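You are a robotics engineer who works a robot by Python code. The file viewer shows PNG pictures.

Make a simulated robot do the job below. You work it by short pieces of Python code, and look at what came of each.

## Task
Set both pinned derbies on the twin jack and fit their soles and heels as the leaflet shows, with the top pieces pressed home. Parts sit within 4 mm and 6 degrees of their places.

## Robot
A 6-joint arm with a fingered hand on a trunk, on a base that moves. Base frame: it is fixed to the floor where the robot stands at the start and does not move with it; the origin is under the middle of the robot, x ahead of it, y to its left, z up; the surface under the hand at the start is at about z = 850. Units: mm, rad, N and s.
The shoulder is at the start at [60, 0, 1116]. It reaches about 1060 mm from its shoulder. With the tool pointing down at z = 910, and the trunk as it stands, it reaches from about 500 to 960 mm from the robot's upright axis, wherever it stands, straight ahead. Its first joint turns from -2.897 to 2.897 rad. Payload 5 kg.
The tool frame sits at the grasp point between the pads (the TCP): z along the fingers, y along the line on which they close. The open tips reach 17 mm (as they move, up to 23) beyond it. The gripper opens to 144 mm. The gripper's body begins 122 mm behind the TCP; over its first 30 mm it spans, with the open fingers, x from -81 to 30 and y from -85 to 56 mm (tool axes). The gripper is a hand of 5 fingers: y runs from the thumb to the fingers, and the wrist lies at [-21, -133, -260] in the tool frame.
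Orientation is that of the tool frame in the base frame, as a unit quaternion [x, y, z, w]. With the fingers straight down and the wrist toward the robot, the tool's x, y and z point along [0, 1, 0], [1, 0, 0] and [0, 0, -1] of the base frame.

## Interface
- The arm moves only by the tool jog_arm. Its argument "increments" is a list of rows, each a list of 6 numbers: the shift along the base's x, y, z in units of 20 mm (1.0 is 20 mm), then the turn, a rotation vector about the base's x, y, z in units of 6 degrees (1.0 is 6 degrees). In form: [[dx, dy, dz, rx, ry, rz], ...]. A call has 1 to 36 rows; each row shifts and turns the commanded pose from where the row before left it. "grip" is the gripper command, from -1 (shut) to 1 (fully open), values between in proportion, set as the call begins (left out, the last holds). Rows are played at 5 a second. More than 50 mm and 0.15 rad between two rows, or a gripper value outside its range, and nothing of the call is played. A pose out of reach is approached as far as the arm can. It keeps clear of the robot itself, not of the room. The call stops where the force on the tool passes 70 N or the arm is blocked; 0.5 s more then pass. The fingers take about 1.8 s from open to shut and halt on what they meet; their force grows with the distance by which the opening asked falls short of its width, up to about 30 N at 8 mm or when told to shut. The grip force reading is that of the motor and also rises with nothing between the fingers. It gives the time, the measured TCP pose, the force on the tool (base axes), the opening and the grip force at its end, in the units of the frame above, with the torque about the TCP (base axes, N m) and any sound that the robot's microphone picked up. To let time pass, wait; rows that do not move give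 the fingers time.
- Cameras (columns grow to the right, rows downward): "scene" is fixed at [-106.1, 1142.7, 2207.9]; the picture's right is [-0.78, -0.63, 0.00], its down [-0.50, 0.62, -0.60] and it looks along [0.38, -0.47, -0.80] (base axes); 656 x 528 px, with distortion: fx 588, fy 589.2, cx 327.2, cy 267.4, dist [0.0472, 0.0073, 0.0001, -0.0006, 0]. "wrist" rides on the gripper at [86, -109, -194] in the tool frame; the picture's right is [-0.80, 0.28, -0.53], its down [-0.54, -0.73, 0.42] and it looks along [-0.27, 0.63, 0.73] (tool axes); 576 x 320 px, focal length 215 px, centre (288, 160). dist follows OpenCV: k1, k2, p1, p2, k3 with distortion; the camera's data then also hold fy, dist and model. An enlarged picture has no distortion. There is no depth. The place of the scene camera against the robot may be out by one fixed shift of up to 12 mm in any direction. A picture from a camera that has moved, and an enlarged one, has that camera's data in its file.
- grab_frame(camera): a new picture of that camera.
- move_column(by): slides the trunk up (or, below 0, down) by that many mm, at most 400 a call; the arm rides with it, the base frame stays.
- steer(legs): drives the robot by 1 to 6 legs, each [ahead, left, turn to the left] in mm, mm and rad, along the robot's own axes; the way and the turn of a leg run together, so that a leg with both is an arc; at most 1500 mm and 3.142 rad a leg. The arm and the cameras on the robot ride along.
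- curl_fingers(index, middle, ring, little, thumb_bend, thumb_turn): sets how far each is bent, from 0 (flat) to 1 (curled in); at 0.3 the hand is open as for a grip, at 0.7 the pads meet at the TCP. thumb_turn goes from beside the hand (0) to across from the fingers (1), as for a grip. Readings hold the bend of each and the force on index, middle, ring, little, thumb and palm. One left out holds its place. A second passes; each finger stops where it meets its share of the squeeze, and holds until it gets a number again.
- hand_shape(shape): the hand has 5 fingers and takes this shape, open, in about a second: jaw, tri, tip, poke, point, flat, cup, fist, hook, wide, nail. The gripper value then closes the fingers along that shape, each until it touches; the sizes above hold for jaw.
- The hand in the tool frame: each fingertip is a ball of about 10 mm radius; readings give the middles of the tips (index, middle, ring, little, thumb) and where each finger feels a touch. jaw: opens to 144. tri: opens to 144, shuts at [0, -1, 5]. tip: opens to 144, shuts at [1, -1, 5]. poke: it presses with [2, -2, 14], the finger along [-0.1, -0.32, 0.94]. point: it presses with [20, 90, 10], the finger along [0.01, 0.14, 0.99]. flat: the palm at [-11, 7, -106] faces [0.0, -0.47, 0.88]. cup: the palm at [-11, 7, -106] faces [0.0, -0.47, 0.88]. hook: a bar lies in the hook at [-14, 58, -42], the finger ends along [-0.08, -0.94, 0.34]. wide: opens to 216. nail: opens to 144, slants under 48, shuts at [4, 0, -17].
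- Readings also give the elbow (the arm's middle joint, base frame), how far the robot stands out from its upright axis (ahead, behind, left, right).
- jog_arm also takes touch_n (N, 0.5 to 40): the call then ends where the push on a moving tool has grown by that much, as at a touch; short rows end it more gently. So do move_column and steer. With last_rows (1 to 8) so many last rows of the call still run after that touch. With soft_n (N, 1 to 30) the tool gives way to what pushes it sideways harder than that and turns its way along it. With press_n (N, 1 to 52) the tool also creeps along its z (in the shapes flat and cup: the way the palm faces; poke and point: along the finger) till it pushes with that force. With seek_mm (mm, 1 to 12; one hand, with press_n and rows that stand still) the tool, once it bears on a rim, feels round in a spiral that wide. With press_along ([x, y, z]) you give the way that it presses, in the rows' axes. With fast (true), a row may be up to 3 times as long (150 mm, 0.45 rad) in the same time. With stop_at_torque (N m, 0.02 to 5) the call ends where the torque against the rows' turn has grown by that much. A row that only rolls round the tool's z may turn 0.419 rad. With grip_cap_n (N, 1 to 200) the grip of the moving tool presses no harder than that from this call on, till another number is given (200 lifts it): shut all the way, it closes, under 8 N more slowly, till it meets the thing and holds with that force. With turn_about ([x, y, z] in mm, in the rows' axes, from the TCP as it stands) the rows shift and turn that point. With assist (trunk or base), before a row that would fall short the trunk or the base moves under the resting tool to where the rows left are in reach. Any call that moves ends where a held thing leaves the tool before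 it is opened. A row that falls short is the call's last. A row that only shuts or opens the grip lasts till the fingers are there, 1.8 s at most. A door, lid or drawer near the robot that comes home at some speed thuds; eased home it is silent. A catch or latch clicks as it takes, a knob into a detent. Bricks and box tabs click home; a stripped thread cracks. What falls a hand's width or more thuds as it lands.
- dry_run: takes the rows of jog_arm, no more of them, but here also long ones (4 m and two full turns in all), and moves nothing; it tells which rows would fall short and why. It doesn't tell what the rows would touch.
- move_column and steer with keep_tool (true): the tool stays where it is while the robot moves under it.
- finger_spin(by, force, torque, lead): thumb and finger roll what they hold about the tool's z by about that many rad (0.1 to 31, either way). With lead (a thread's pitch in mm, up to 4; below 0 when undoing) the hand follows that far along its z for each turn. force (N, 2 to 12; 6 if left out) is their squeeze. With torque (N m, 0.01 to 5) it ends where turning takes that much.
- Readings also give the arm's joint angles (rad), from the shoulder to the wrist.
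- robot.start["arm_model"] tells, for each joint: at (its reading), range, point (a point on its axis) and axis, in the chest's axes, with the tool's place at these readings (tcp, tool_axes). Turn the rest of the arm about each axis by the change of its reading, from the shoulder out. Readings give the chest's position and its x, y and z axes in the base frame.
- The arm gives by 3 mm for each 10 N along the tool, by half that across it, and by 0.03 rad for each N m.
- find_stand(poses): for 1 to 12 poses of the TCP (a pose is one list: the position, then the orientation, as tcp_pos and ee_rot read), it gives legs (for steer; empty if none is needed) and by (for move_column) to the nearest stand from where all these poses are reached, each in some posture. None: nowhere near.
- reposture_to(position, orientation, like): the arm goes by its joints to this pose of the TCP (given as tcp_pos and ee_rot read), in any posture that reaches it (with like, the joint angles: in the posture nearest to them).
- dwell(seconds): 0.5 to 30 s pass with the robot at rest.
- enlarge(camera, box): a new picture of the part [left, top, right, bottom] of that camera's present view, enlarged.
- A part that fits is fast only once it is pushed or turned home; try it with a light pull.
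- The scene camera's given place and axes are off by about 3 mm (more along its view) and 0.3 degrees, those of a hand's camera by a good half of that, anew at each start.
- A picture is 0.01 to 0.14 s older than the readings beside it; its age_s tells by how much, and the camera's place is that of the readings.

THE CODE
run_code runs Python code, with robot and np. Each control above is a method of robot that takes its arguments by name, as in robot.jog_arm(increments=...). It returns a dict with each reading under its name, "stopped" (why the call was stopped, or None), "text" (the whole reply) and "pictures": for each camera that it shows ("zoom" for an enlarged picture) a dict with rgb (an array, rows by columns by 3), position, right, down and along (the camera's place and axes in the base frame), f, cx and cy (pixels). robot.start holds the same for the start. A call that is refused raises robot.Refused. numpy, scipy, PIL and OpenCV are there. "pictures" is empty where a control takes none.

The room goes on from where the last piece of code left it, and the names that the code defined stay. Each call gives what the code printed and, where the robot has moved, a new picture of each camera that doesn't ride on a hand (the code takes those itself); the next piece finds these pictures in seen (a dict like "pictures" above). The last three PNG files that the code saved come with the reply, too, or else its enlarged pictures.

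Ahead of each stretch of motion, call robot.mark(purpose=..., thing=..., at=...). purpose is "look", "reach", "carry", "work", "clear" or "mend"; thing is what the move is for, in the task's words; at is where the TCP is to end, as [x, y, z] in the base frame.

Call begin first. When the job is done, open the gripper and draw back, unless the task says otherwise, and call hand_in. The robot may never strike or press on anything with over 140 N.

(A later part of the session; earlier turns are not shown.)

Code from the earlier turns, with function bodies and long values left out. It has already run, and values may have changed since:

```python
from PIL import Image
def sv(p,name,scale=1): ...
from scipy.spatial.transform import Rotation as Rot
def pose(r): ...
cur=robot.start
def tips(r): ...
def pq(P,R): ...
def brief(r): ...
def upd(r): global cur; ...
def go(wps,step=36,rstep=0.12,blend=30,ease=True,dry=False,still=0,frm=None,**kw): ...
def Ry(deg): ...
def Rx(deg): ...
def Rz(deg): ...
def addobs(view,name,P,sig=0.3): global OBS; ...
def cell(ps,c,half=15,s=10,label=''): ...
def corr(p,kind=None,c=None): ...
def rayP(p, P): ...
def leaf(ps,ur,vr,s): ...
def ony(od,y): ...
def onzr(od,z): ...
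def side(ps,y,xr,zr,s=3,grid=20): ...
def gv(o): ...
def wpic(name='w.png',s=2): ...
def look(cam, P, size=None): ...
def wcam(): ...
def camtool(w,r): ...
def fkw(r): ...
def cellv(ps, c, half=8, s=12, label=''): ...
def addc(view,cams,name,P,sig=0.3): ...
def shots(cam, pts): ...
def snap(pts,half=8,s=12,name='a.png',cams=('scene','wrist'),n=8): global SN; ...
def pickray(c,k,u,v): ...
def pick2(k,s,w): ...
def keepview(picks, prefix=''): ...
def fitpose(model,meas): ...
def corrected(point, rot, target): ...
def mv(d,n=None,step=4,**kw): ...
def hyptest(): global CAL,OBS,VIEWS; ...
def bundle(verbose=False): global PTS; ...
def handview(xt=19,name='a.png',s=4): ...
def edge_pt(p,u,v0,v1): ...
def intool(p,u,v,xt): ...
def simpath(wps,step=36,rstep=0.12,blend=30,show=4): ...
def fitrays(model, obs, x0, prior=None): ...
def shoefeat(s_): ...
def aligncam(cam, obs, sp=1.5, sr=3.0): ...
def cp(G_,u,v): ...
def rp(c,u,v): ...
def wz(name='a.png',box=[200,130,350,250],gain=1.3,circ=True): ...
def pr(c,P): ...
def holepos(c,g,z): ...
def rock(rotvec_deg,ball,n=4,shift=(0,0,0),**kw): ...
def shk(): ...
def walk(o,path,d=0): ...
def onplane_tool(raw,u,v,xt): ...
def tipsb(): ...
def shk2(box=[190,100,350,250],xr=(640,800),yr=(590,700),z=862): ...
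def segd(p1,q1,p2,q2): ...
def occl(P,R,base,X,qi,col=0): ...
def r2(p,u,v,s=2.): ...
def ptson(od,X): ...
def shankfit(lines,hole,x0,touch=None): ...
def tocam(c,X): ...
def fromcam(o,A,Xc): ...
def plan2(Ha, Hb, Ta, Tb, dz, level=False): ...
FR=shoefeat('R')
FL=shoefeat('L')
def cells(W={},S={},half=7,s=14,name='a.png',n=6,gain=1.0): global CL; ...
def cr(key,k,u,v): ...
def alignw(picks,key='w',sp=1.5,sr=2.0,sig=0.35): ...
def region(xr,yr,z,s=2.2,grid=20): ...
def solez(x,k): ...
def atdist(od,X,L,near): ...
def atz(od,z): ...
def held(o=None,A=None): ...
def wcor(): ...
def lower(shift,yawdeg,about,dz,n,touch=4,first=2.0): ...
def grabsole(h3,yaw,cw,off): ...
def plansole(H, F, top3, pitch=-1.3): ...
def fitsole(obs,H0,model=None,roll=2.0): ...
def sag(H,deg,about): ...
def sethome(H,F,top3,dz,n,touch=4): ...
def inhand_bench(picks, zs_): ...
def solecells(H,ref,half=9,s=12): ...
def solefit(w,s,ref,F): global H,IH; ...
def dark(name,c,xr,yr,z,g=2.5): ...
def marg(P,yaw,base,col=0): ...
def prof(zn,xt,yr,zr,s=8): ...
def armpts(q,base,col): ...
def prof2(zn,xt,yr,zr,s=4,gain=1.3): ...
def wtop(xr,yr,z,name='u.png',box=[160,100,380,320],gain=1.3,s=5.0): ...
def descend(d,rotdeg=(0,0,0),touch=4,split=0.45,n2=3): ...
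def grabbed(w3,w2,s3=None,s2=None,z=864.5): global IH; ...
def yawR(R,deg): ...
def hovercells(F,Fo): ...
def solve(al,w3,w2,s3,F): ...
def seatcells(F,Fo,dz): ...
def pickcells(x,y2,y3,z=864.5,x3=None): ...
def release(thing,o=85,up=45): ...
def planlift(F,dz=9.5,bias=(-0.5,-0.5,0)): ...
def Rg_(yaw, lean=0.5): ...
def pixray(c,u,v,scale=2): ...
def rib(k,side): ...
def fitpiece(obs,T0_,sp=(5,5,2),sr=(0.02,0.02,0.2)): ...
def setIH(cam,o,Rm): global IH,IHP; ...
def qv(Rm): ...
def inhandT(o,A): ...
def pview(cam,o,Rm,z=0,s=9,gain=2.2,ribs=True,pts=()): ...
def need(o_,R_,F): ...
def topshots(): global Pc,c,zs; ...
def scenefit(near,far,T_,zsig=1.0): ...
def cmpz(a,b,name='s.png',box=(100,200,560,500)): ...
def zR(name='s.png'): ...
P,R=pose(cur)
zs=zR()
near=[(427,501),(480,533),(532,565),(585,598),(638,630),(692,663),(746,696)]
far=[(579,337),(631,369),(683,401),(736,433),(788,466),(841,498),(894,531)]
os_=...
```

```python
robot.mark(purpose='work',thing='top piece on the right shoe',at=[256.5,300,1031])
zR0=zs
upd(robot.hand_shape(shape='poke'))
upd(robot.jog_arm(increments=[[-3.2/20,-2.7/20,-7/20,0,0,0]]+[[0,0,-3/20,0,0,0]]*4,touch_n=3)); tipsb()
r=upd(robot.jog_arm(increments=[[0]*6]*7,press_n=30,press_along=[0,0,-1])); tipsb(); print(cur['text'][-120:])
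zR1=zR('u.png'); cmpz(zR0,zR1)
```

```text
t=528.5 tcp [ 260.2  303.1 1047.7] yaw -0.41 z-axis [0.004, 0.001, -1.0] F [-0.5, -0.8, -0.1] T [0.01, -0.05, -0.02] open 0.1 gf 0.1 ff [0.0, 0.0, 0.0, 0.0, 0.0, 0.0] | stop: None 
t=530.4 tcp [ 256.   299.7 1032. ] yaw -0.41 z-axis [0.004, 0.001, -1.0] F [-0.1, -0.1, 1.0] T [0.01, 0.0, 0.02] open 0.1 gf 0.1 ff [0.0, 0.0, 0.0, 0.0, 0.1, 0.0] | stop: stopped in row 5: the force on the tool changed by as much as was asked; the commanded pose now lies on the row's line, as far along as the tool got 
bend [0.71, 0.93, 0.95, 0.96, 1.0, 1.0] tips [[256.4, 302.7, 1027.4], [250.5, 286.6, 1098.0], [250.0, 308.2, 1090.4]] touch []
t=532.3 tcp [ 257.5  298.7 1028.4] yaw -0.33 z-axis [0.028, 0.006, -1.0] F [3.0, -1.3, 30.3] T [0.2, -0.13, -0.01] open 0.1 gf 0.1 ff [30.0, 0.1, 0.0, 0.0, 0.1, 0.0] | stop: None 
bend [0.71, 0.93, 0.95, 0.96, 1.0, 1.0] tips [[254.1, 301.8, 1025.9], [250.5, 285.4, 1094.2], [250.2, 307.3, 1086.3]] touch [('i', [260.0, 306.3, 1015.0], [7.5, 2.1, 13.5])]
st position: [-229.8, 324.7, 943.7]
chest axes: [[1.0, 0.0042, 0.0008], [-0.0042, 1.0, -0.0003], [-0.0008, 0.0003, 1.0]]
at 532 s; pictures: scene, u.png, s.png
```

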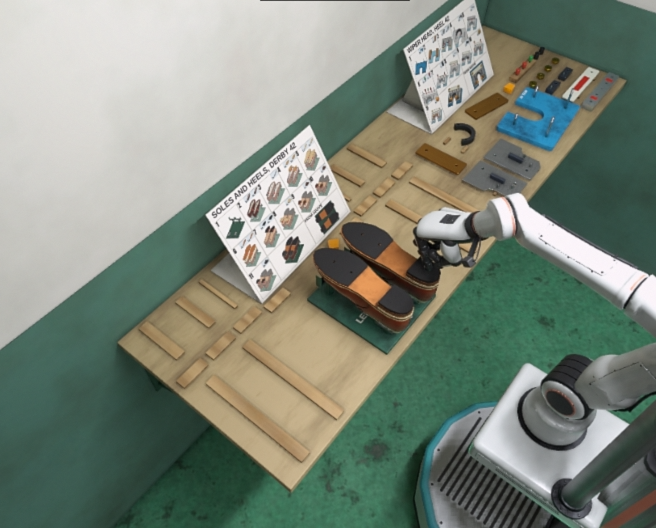

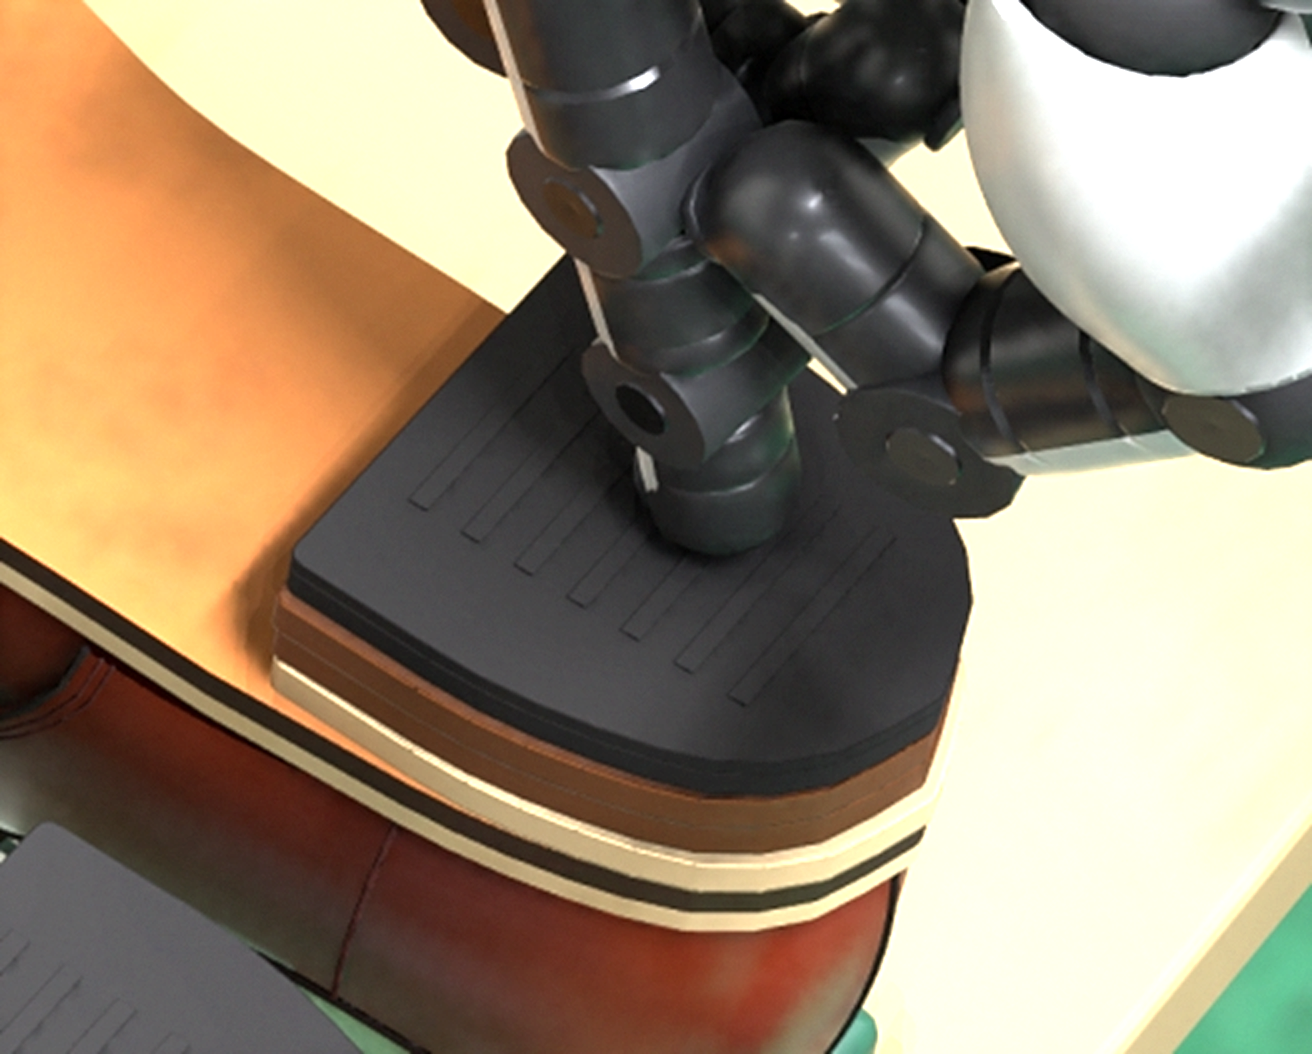

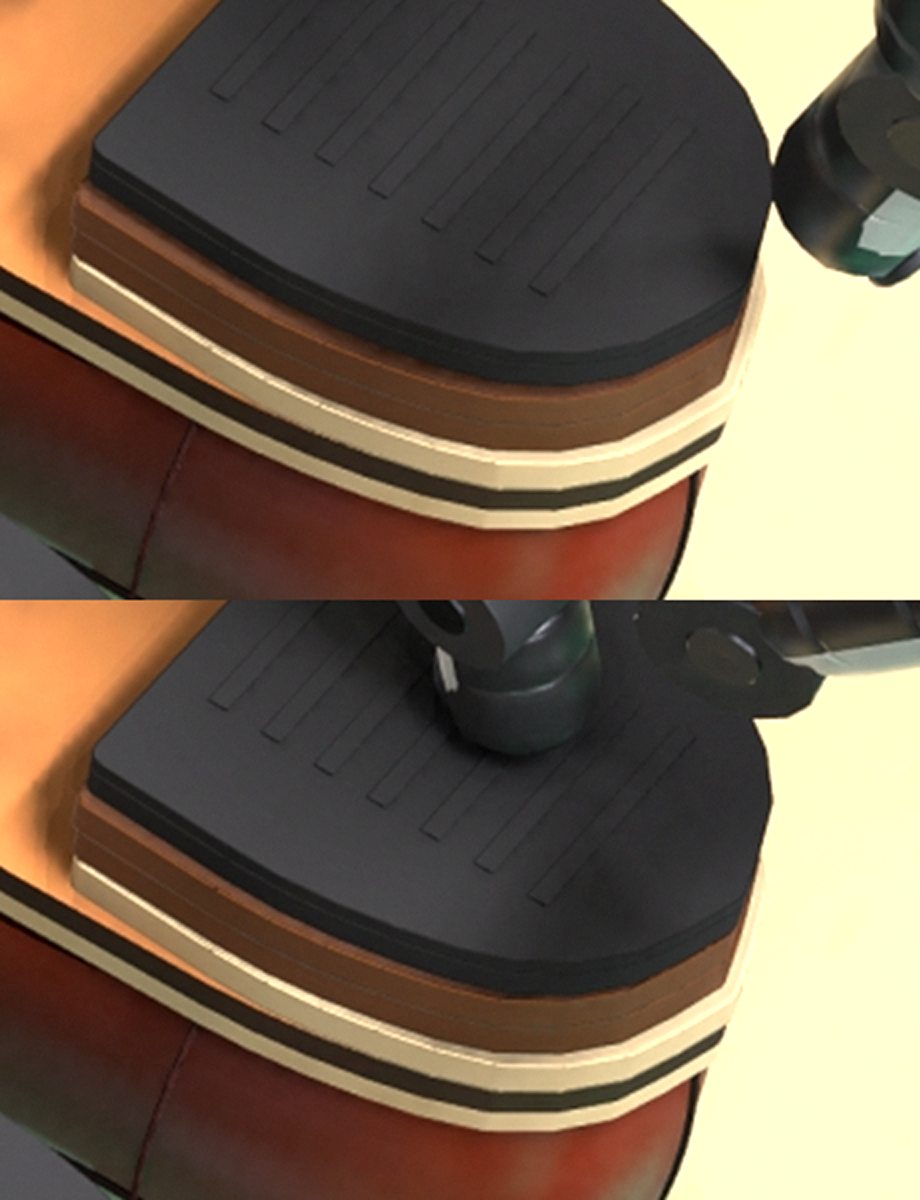

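```python
def upd(r):
    global cur
    cur=r; brief(r)
    if 'heard' in r['text']: print('   ',[l for l in r['text'].split('\n') if 'heard' in l])
    return r
upd(robot.jog_arm(increments=[[0]*6]*4,press_n=42,press_along=[0,0,-1])); tipsb()
zR2=zR('u.png')
robot.mark(purpose='reach',thing='top piece on the right shoe',at=[258,307,1020.5])
rows=[[0,0,6/20,0,0,0]]*4+[[0.5/20,3/20,6/20,0,0,0]]*2
upd(robot.jog_arm(increments=rows)); 
zR3=zR('u.png'); cmpz(zR2,zR3)
```

```text
t=533.6 tcp [ 258.6  299.5 1030.6] yaw -0.33 z-axis [0.035, 0.01, -0.999] F [2.7, -1.1, 42.8] T [0.27, -0.11, -0.01] open 0.1 gf 0.2 ff [42.8, 0.0, 0.0, 0.0, 0.0, 0.0] | stop: None 
bend [0.72, 0.93, 0.95, 0.96, 1.0, 1.0] tips [[257.6, 303.8, 1028.0], [251.1, 285.9, 1096.2], [251.5, 307.5, 1088.6]] touch [('i', [260.7, 307.3, 1014.9], [7.7, 1.5, 15.8])]
t=535.3 tcp [ 257.6  305.8 1042.2] yaw -0.24 z-axis [0.006, 0.003, -1.0] F [0.3, -0.3, -0.1] T [0.0, 0.02, -0.01] open 0.1 gf 0.1 ff [0.0, 0.0, 0.0, 0.1, 0.0, 0.0] | stop: None
at 535 s; pictures: scene, u.png, s.png
```

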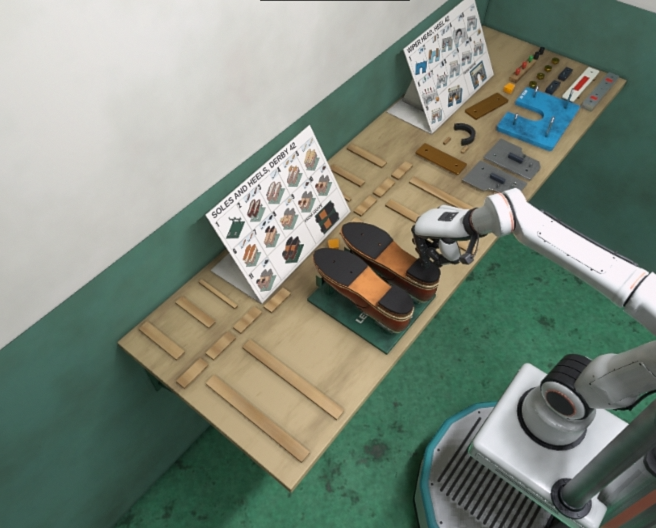

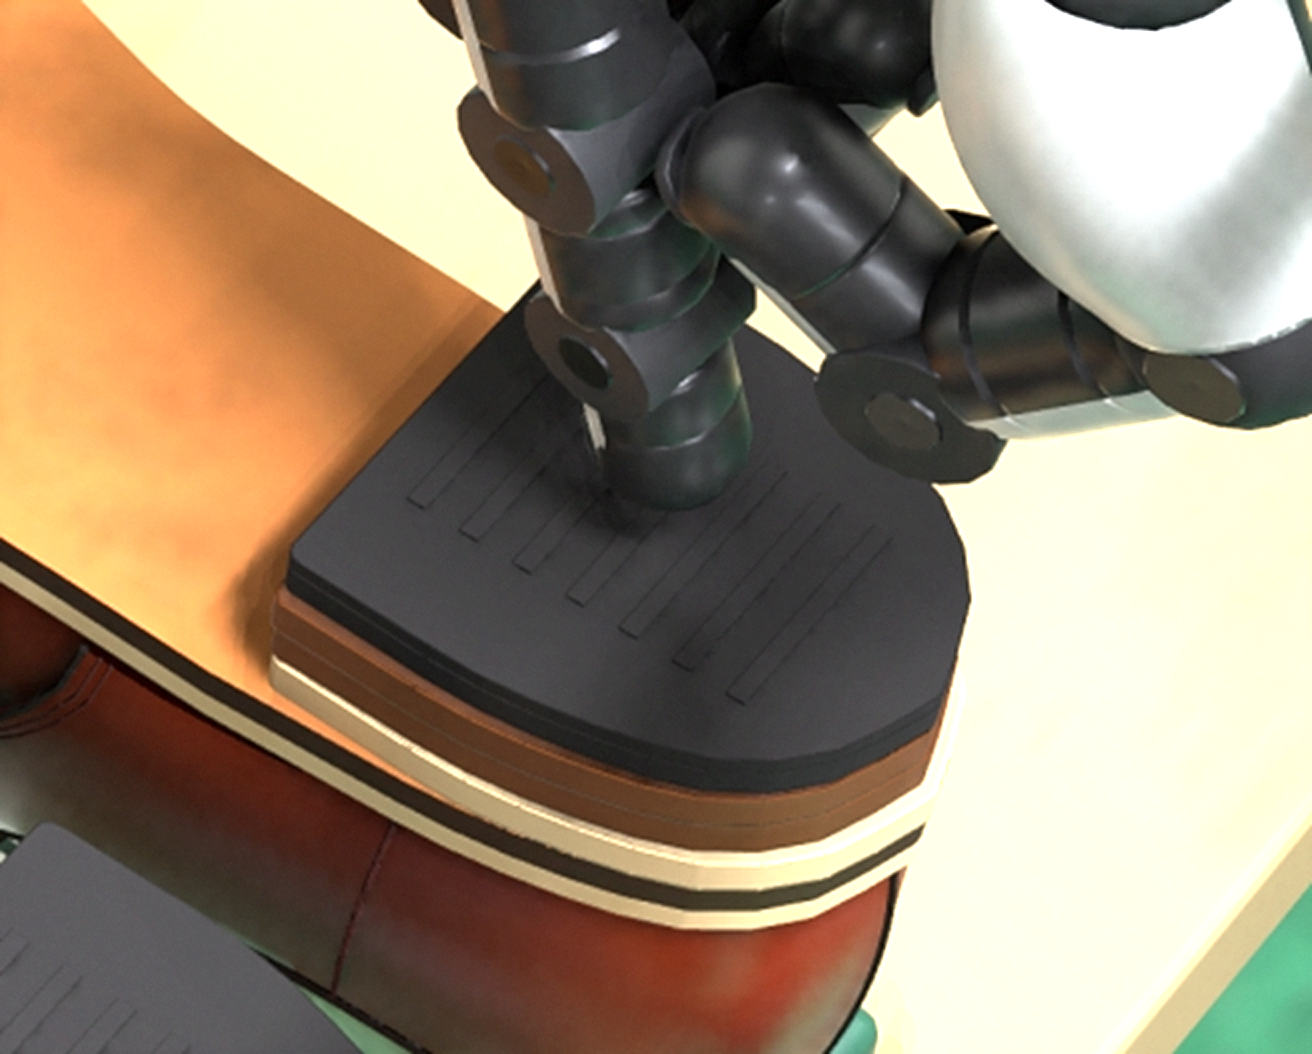

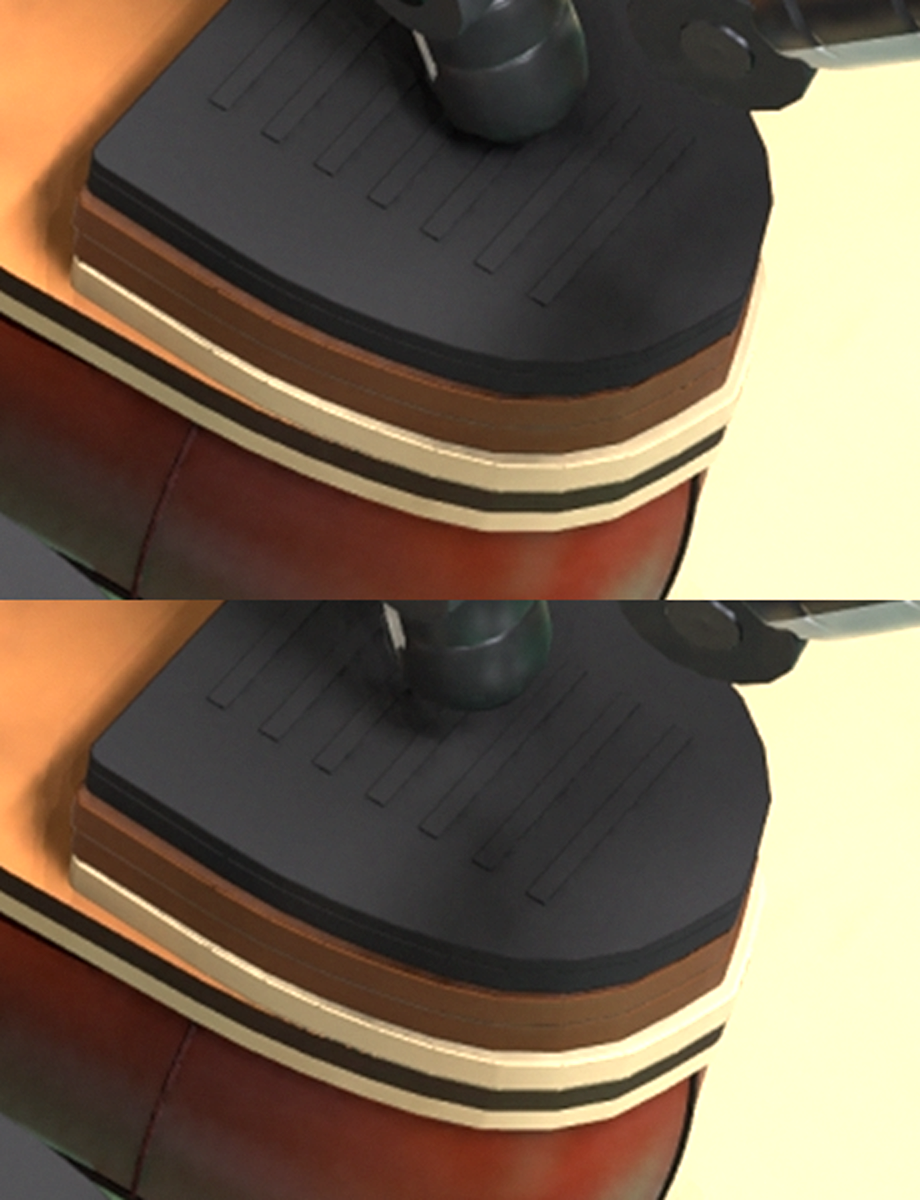

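```python
upd(robot.hand_shape(shape='tri'))
P,R=pose(cur)
upd(robot.jog_arm(increments=[[float((257.6-P[0])/40),float((307.3-P[1])/40),-2/20,0,0,0]]*2+[[0,0,float((1020.3-P[2]+4)/80),0,0,0]]*4,grip=gv(90),touch_n=3)); tipsb()
Pc=wtop((200,320),(250,370),1015.8,box=[200,120,350,270],s=7,gain=1.8)
```

```text
t=536.2 tcp [ 257.6  305.8 1041.9] yaw -0.24 z-axis [0.006, 0.003, -1.0] F [0.0, -0.2, 0.2] T [-0.04, 0.0, -0.01] open 133.8 gf 0.1 ff [0.0, 0.0, 0.0, 0.0, 0.1, 0.0] | stop: None 
t=538.0 tcp [ 257.1  306.2 1020.5] yaw -0.24 z-axis [0.006, 0.003, -1.0] F [-0.6, -0.4, -0.1] T [0.0, -0.01, 0.01] open 87.8 gf 0.1 ff [0.0, 0.0, 0.0, 0.0, 0.0, 0.0] | stop: None 
bend [0.45, 0.45, 0.95, 0.96, 0.46, 0.99] tips [[312.7, 317.9, 1014.8], [311.9, 292.9, 1016.4], [202.6, 305.6, 1016.7]] touch []
tcp by camera [ 256.73  307.69 1021.37]
at 538 s; pictures: scene, u.png
```

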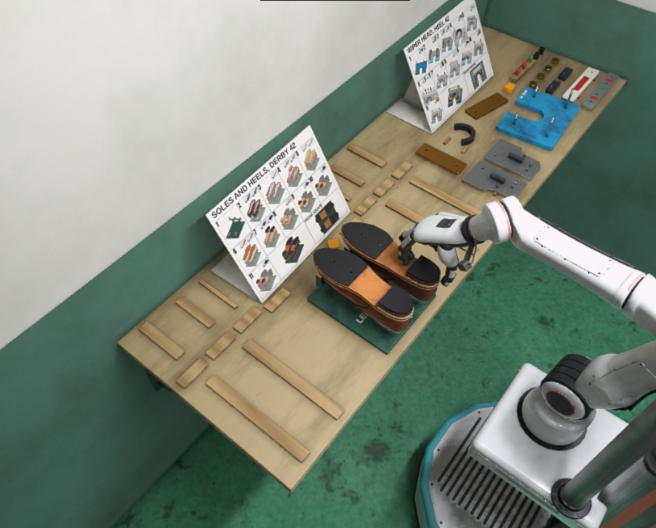

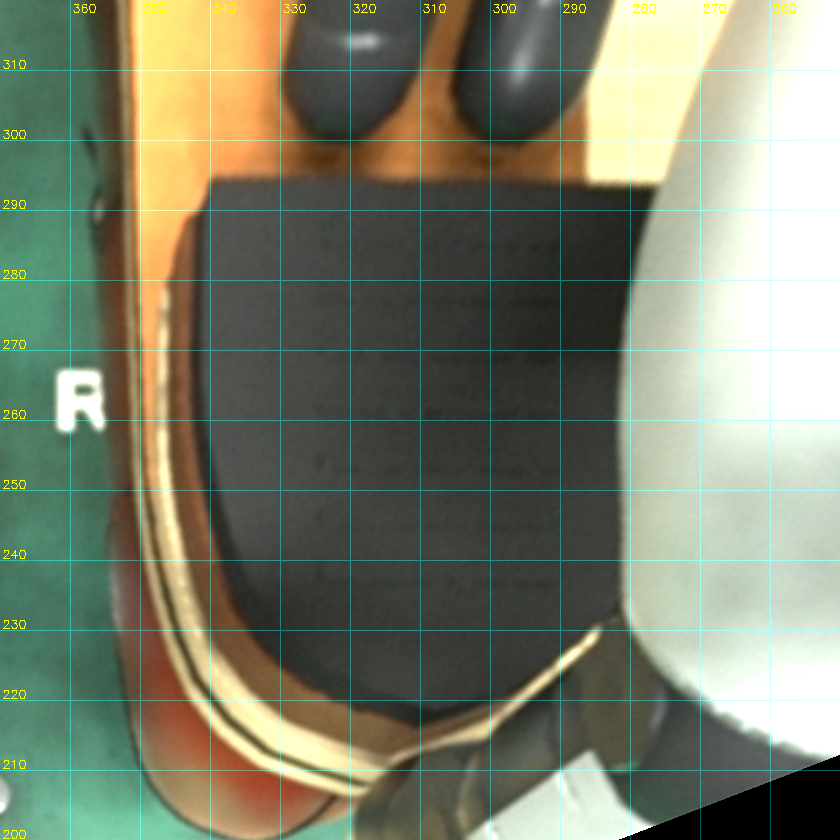

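```python
robot.mark(purpose='work',thing='top piece on the right shoe',at=[257.5,307,1022])
upd(robot.jog_arm(increments=[[0.6/20,0.6/20,-0.7/20,0,0,0]]+[[0]*6]*4,grip=gv(55),grip_cap_n=12)); tipsb(); print(cur['mean force'])
zR4=zR('u.png')
upd(robot.jog_arm(increments=[[0,0,1.0/20,0,0,0]]*3+[[0]*6]*2,touch_n=3)); tipsb(); print(cur.get('mean force'))
zR5=zR('u.png')
cmpz(zR4,zR5)
```

```text
t=539.5 tcp [ 257.1  307.8 1020.6] yaw -0.49 z-axis [0.004, 0.001, -1.0] F [-1.1, -0.6, 0.3] T [0.0, 0.04, -0.06] open 69.9 gf 12.3 ff [5.7, 5.3, 0.0, 0.1, 11.9, 0.1] | stop: None 
bend [0.51, 0.51, 1.0, 1.0, 0.5, 1.0] tips [[301.8, 319.4, 1015.5], [302.5, 295.2, 1016.3], [209.6, 308.8, 1017.1]] touch [('i', [294.5, 319.5, 1014.8], [12.0, 37.3, 6.0]), ('m', [293.6, 295.1, 1014.4], [-12.4, 36.6, 6.3]), ('t', [217.5, 305.9, 1014.5], [-2.2, -39.6, 5.9])]
[-0.85, -0.06, 0.44]
t=540.7 tcp [ 257.1  308.1 1021.1] yaw -0.49 z-axis [0.004, 0.001, -1.0] F [-1.1, 0.7, 0.1] T [-0.02, 0.09, -0.07] open 68.8 gf 12.3 ff [5.6, 5.1, 0.0, 0.0, 11.1, 0.2] | stop: stopped in row 4: the force on the tool changed by as much as was asked; the commanded pose now lies on the row's line, as far along as the tool got 
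bend [0.51, 0.51, 1.0, 1.0, 0.5, 1.0] tips [[300.9, 320.0, 1015.5], [301.7, 295.4, 1014.8], [210.2, 310.4, 1016.7]] touch [('i', [294.9, 319.6, 1015.6], [11.8, 37.7, 5.7]), ('m', [294.6, 295.5, 1015.3], [-12.3, 37.6, 5.9]), ('t', [219.3, 306.2, 1016.1], [-2.2, -37.8, 4.8])]
None
at 541 s; pictures: scene, u.png, s.png
```

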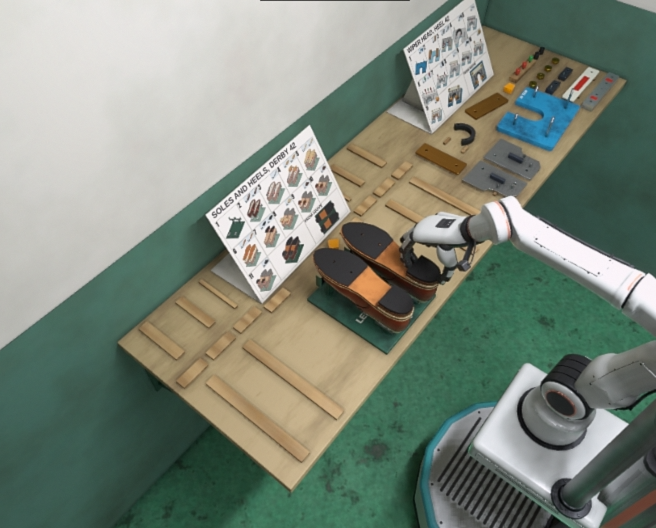

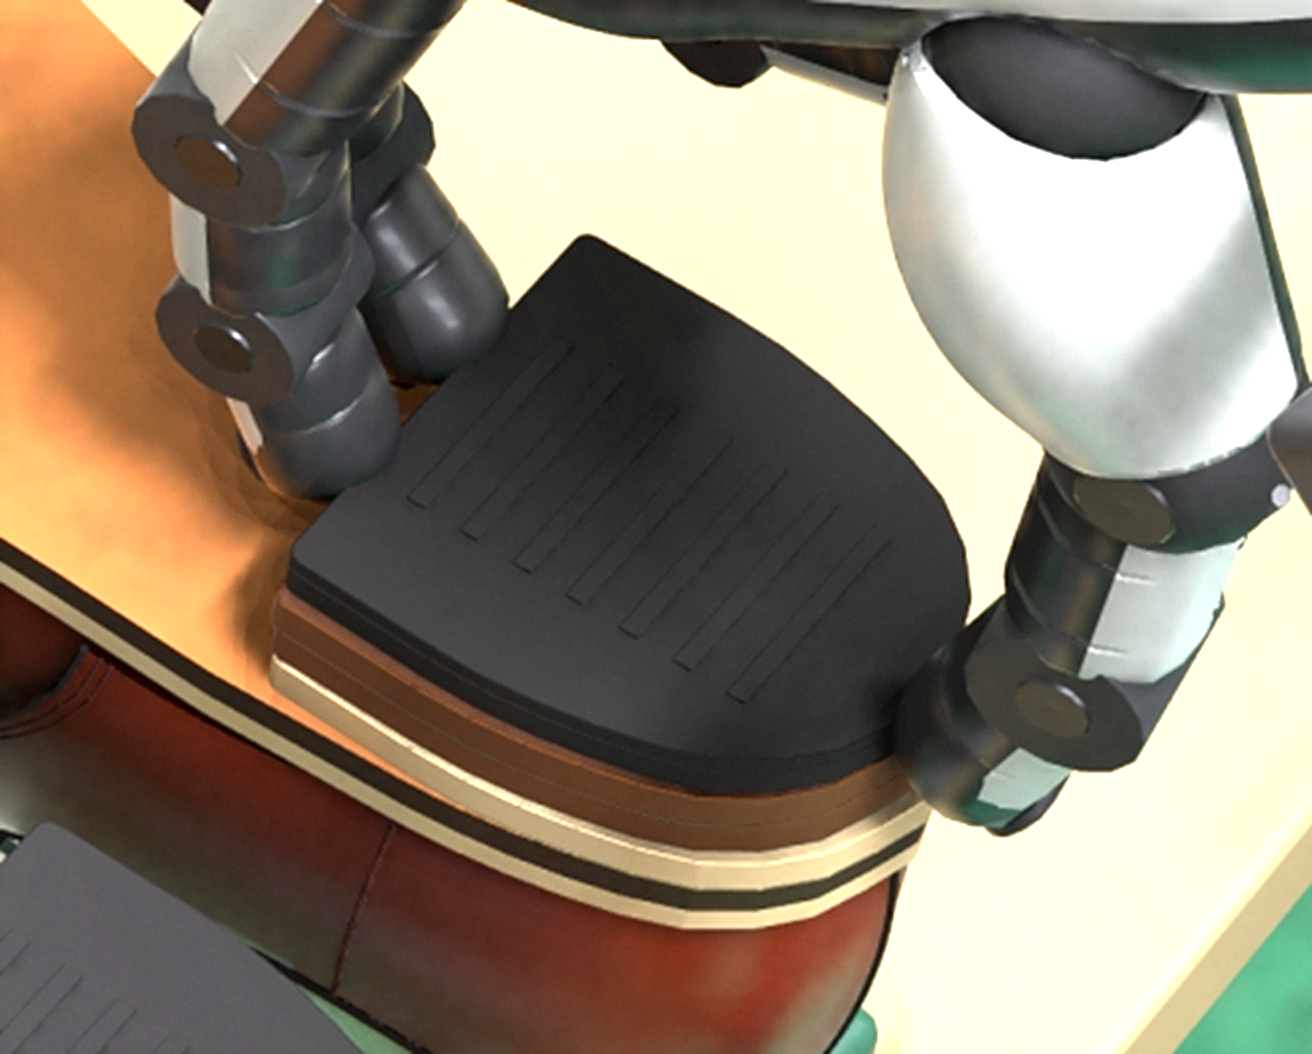

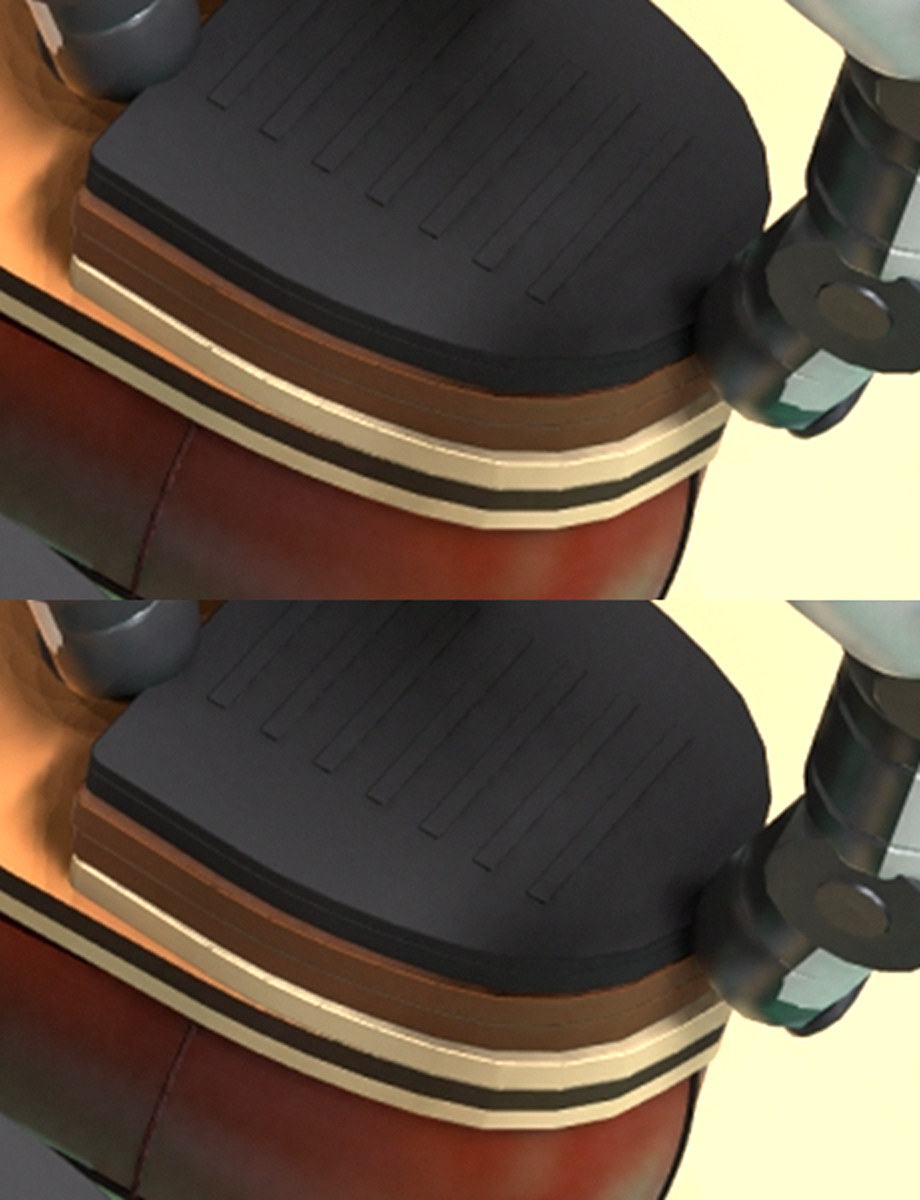

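```python
P,R=pose(cur)
wps=[(P+[0,0,40],R),((285,240,1110),R),((300,130,1140),R)]
r=go(wps,step=34,dry=True)
robot.mark(purpose='clear',thing='top piece on the right shoe',at=[300,130,1140])
upd(robot.jog_arm(increments=[[0]*6],grip=gv(100)))
go(wps,step=34,grip=1.0,grip_cap_n=200)
cells(S={'L0':FL['t0'],'L1':FL['t1'],'R0':FR['t0'],'R1':FR['t1']},gain=0.8)
sv(look('scene',(370,370,990),1.5),'s.png',1.7)
Image.fromarray(np.clip(region((200,540),(240,500),1010,s=3.4,grid=20)*1.2,0,255).astype(np.uint8)).save('t.png')
```

```text
9 every row is in reach
fingertips at the last pose, as now bent (base frame): [[345.0, 142.0, 1134.0], [345.0, 118.0, 1134.0], [293.0, 95.0, 1233.0], [292.0, 78.0, 1240.0], [254.0, 132.0, 1136.0]]
t=542.4 tcp [ 257.   308.1 1020. ] yaw -0.32 z-axis [0.007, 0.001, -1.0] F [0.7, -0.5, 0.0] T [-0.02, 0.0, 0.03] open 98.7 gf 0.1 ff [0.1, 0.0, 0.0, 0.0, 0.0, 0.0] | stop: None 
t=544.7 tcp [ 301.5  129.3 1140. ] yaw -0.65 z-axis [-0.001, 0.007, -1.0] F [0.2, -0.6, 0.0] T [-0.01, 0.03, -0.02] open 137.5 gf 0.2 ff [0.0, 0.1, 0.0, 0.0, 0.1, 0.0] | stop: None
at 550 s; pictures: scene, a.png, s.png, t.png
```

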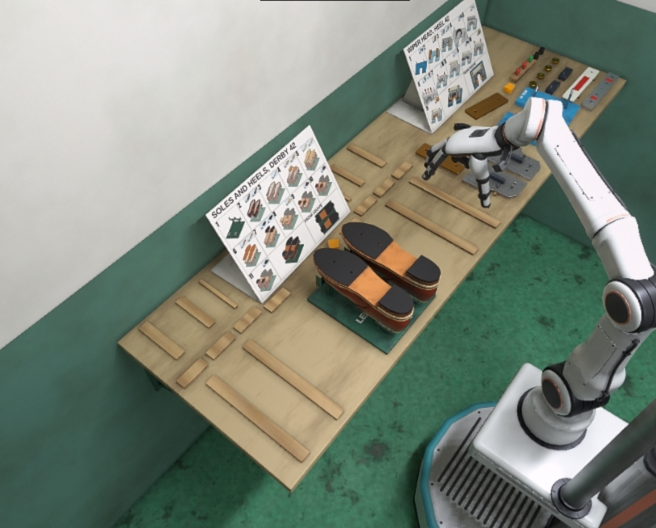

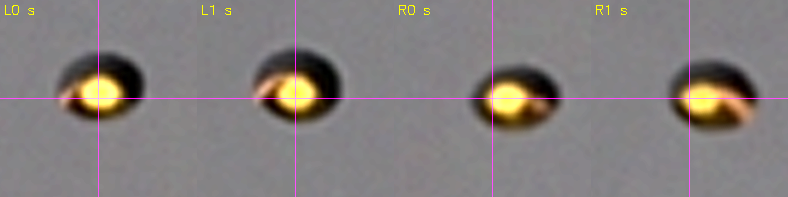

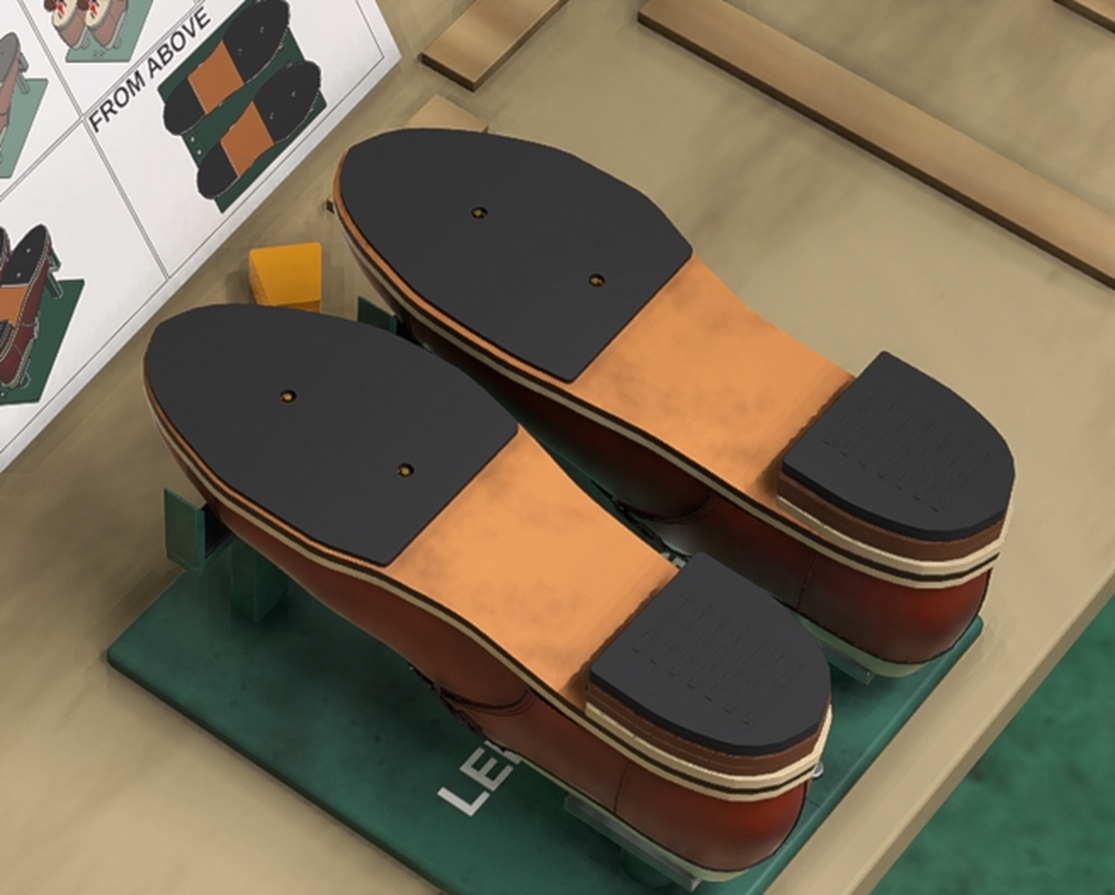

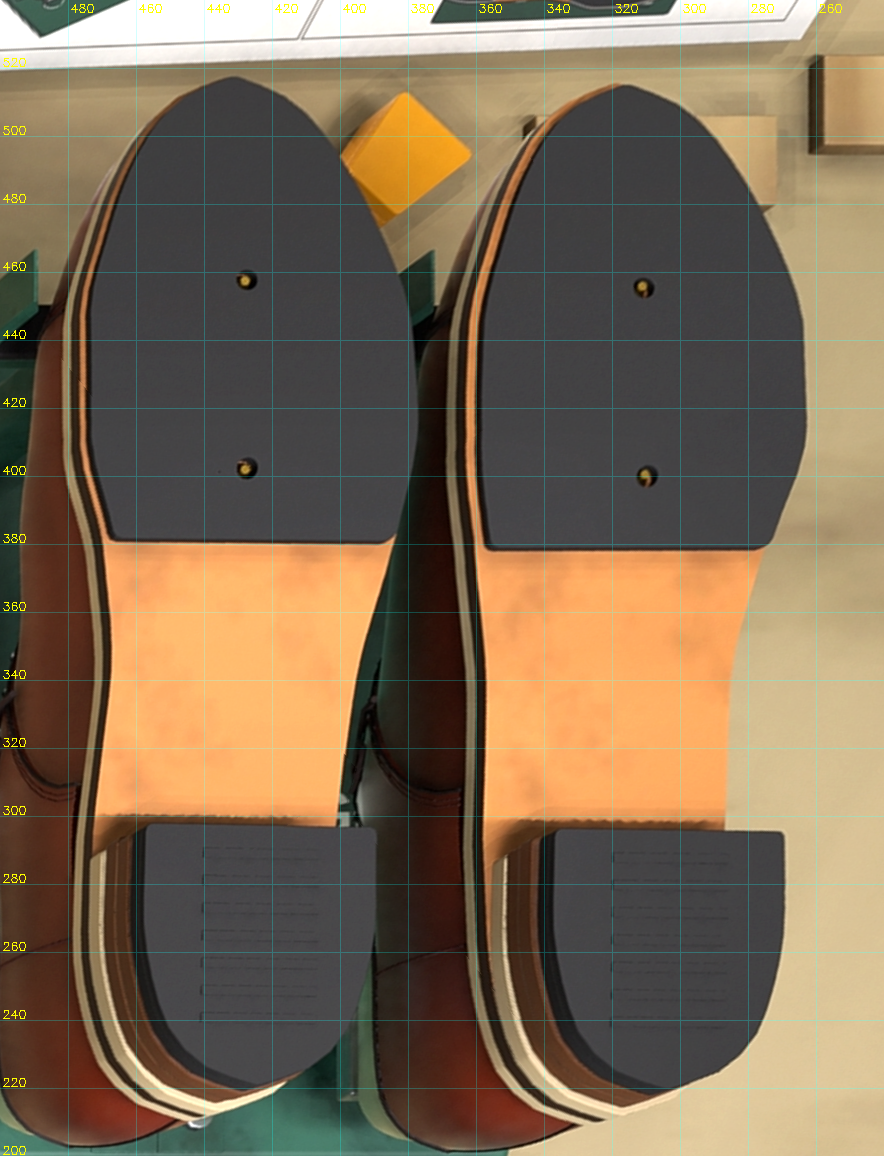

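Request:
hand_in()

```text
Handed in.
```

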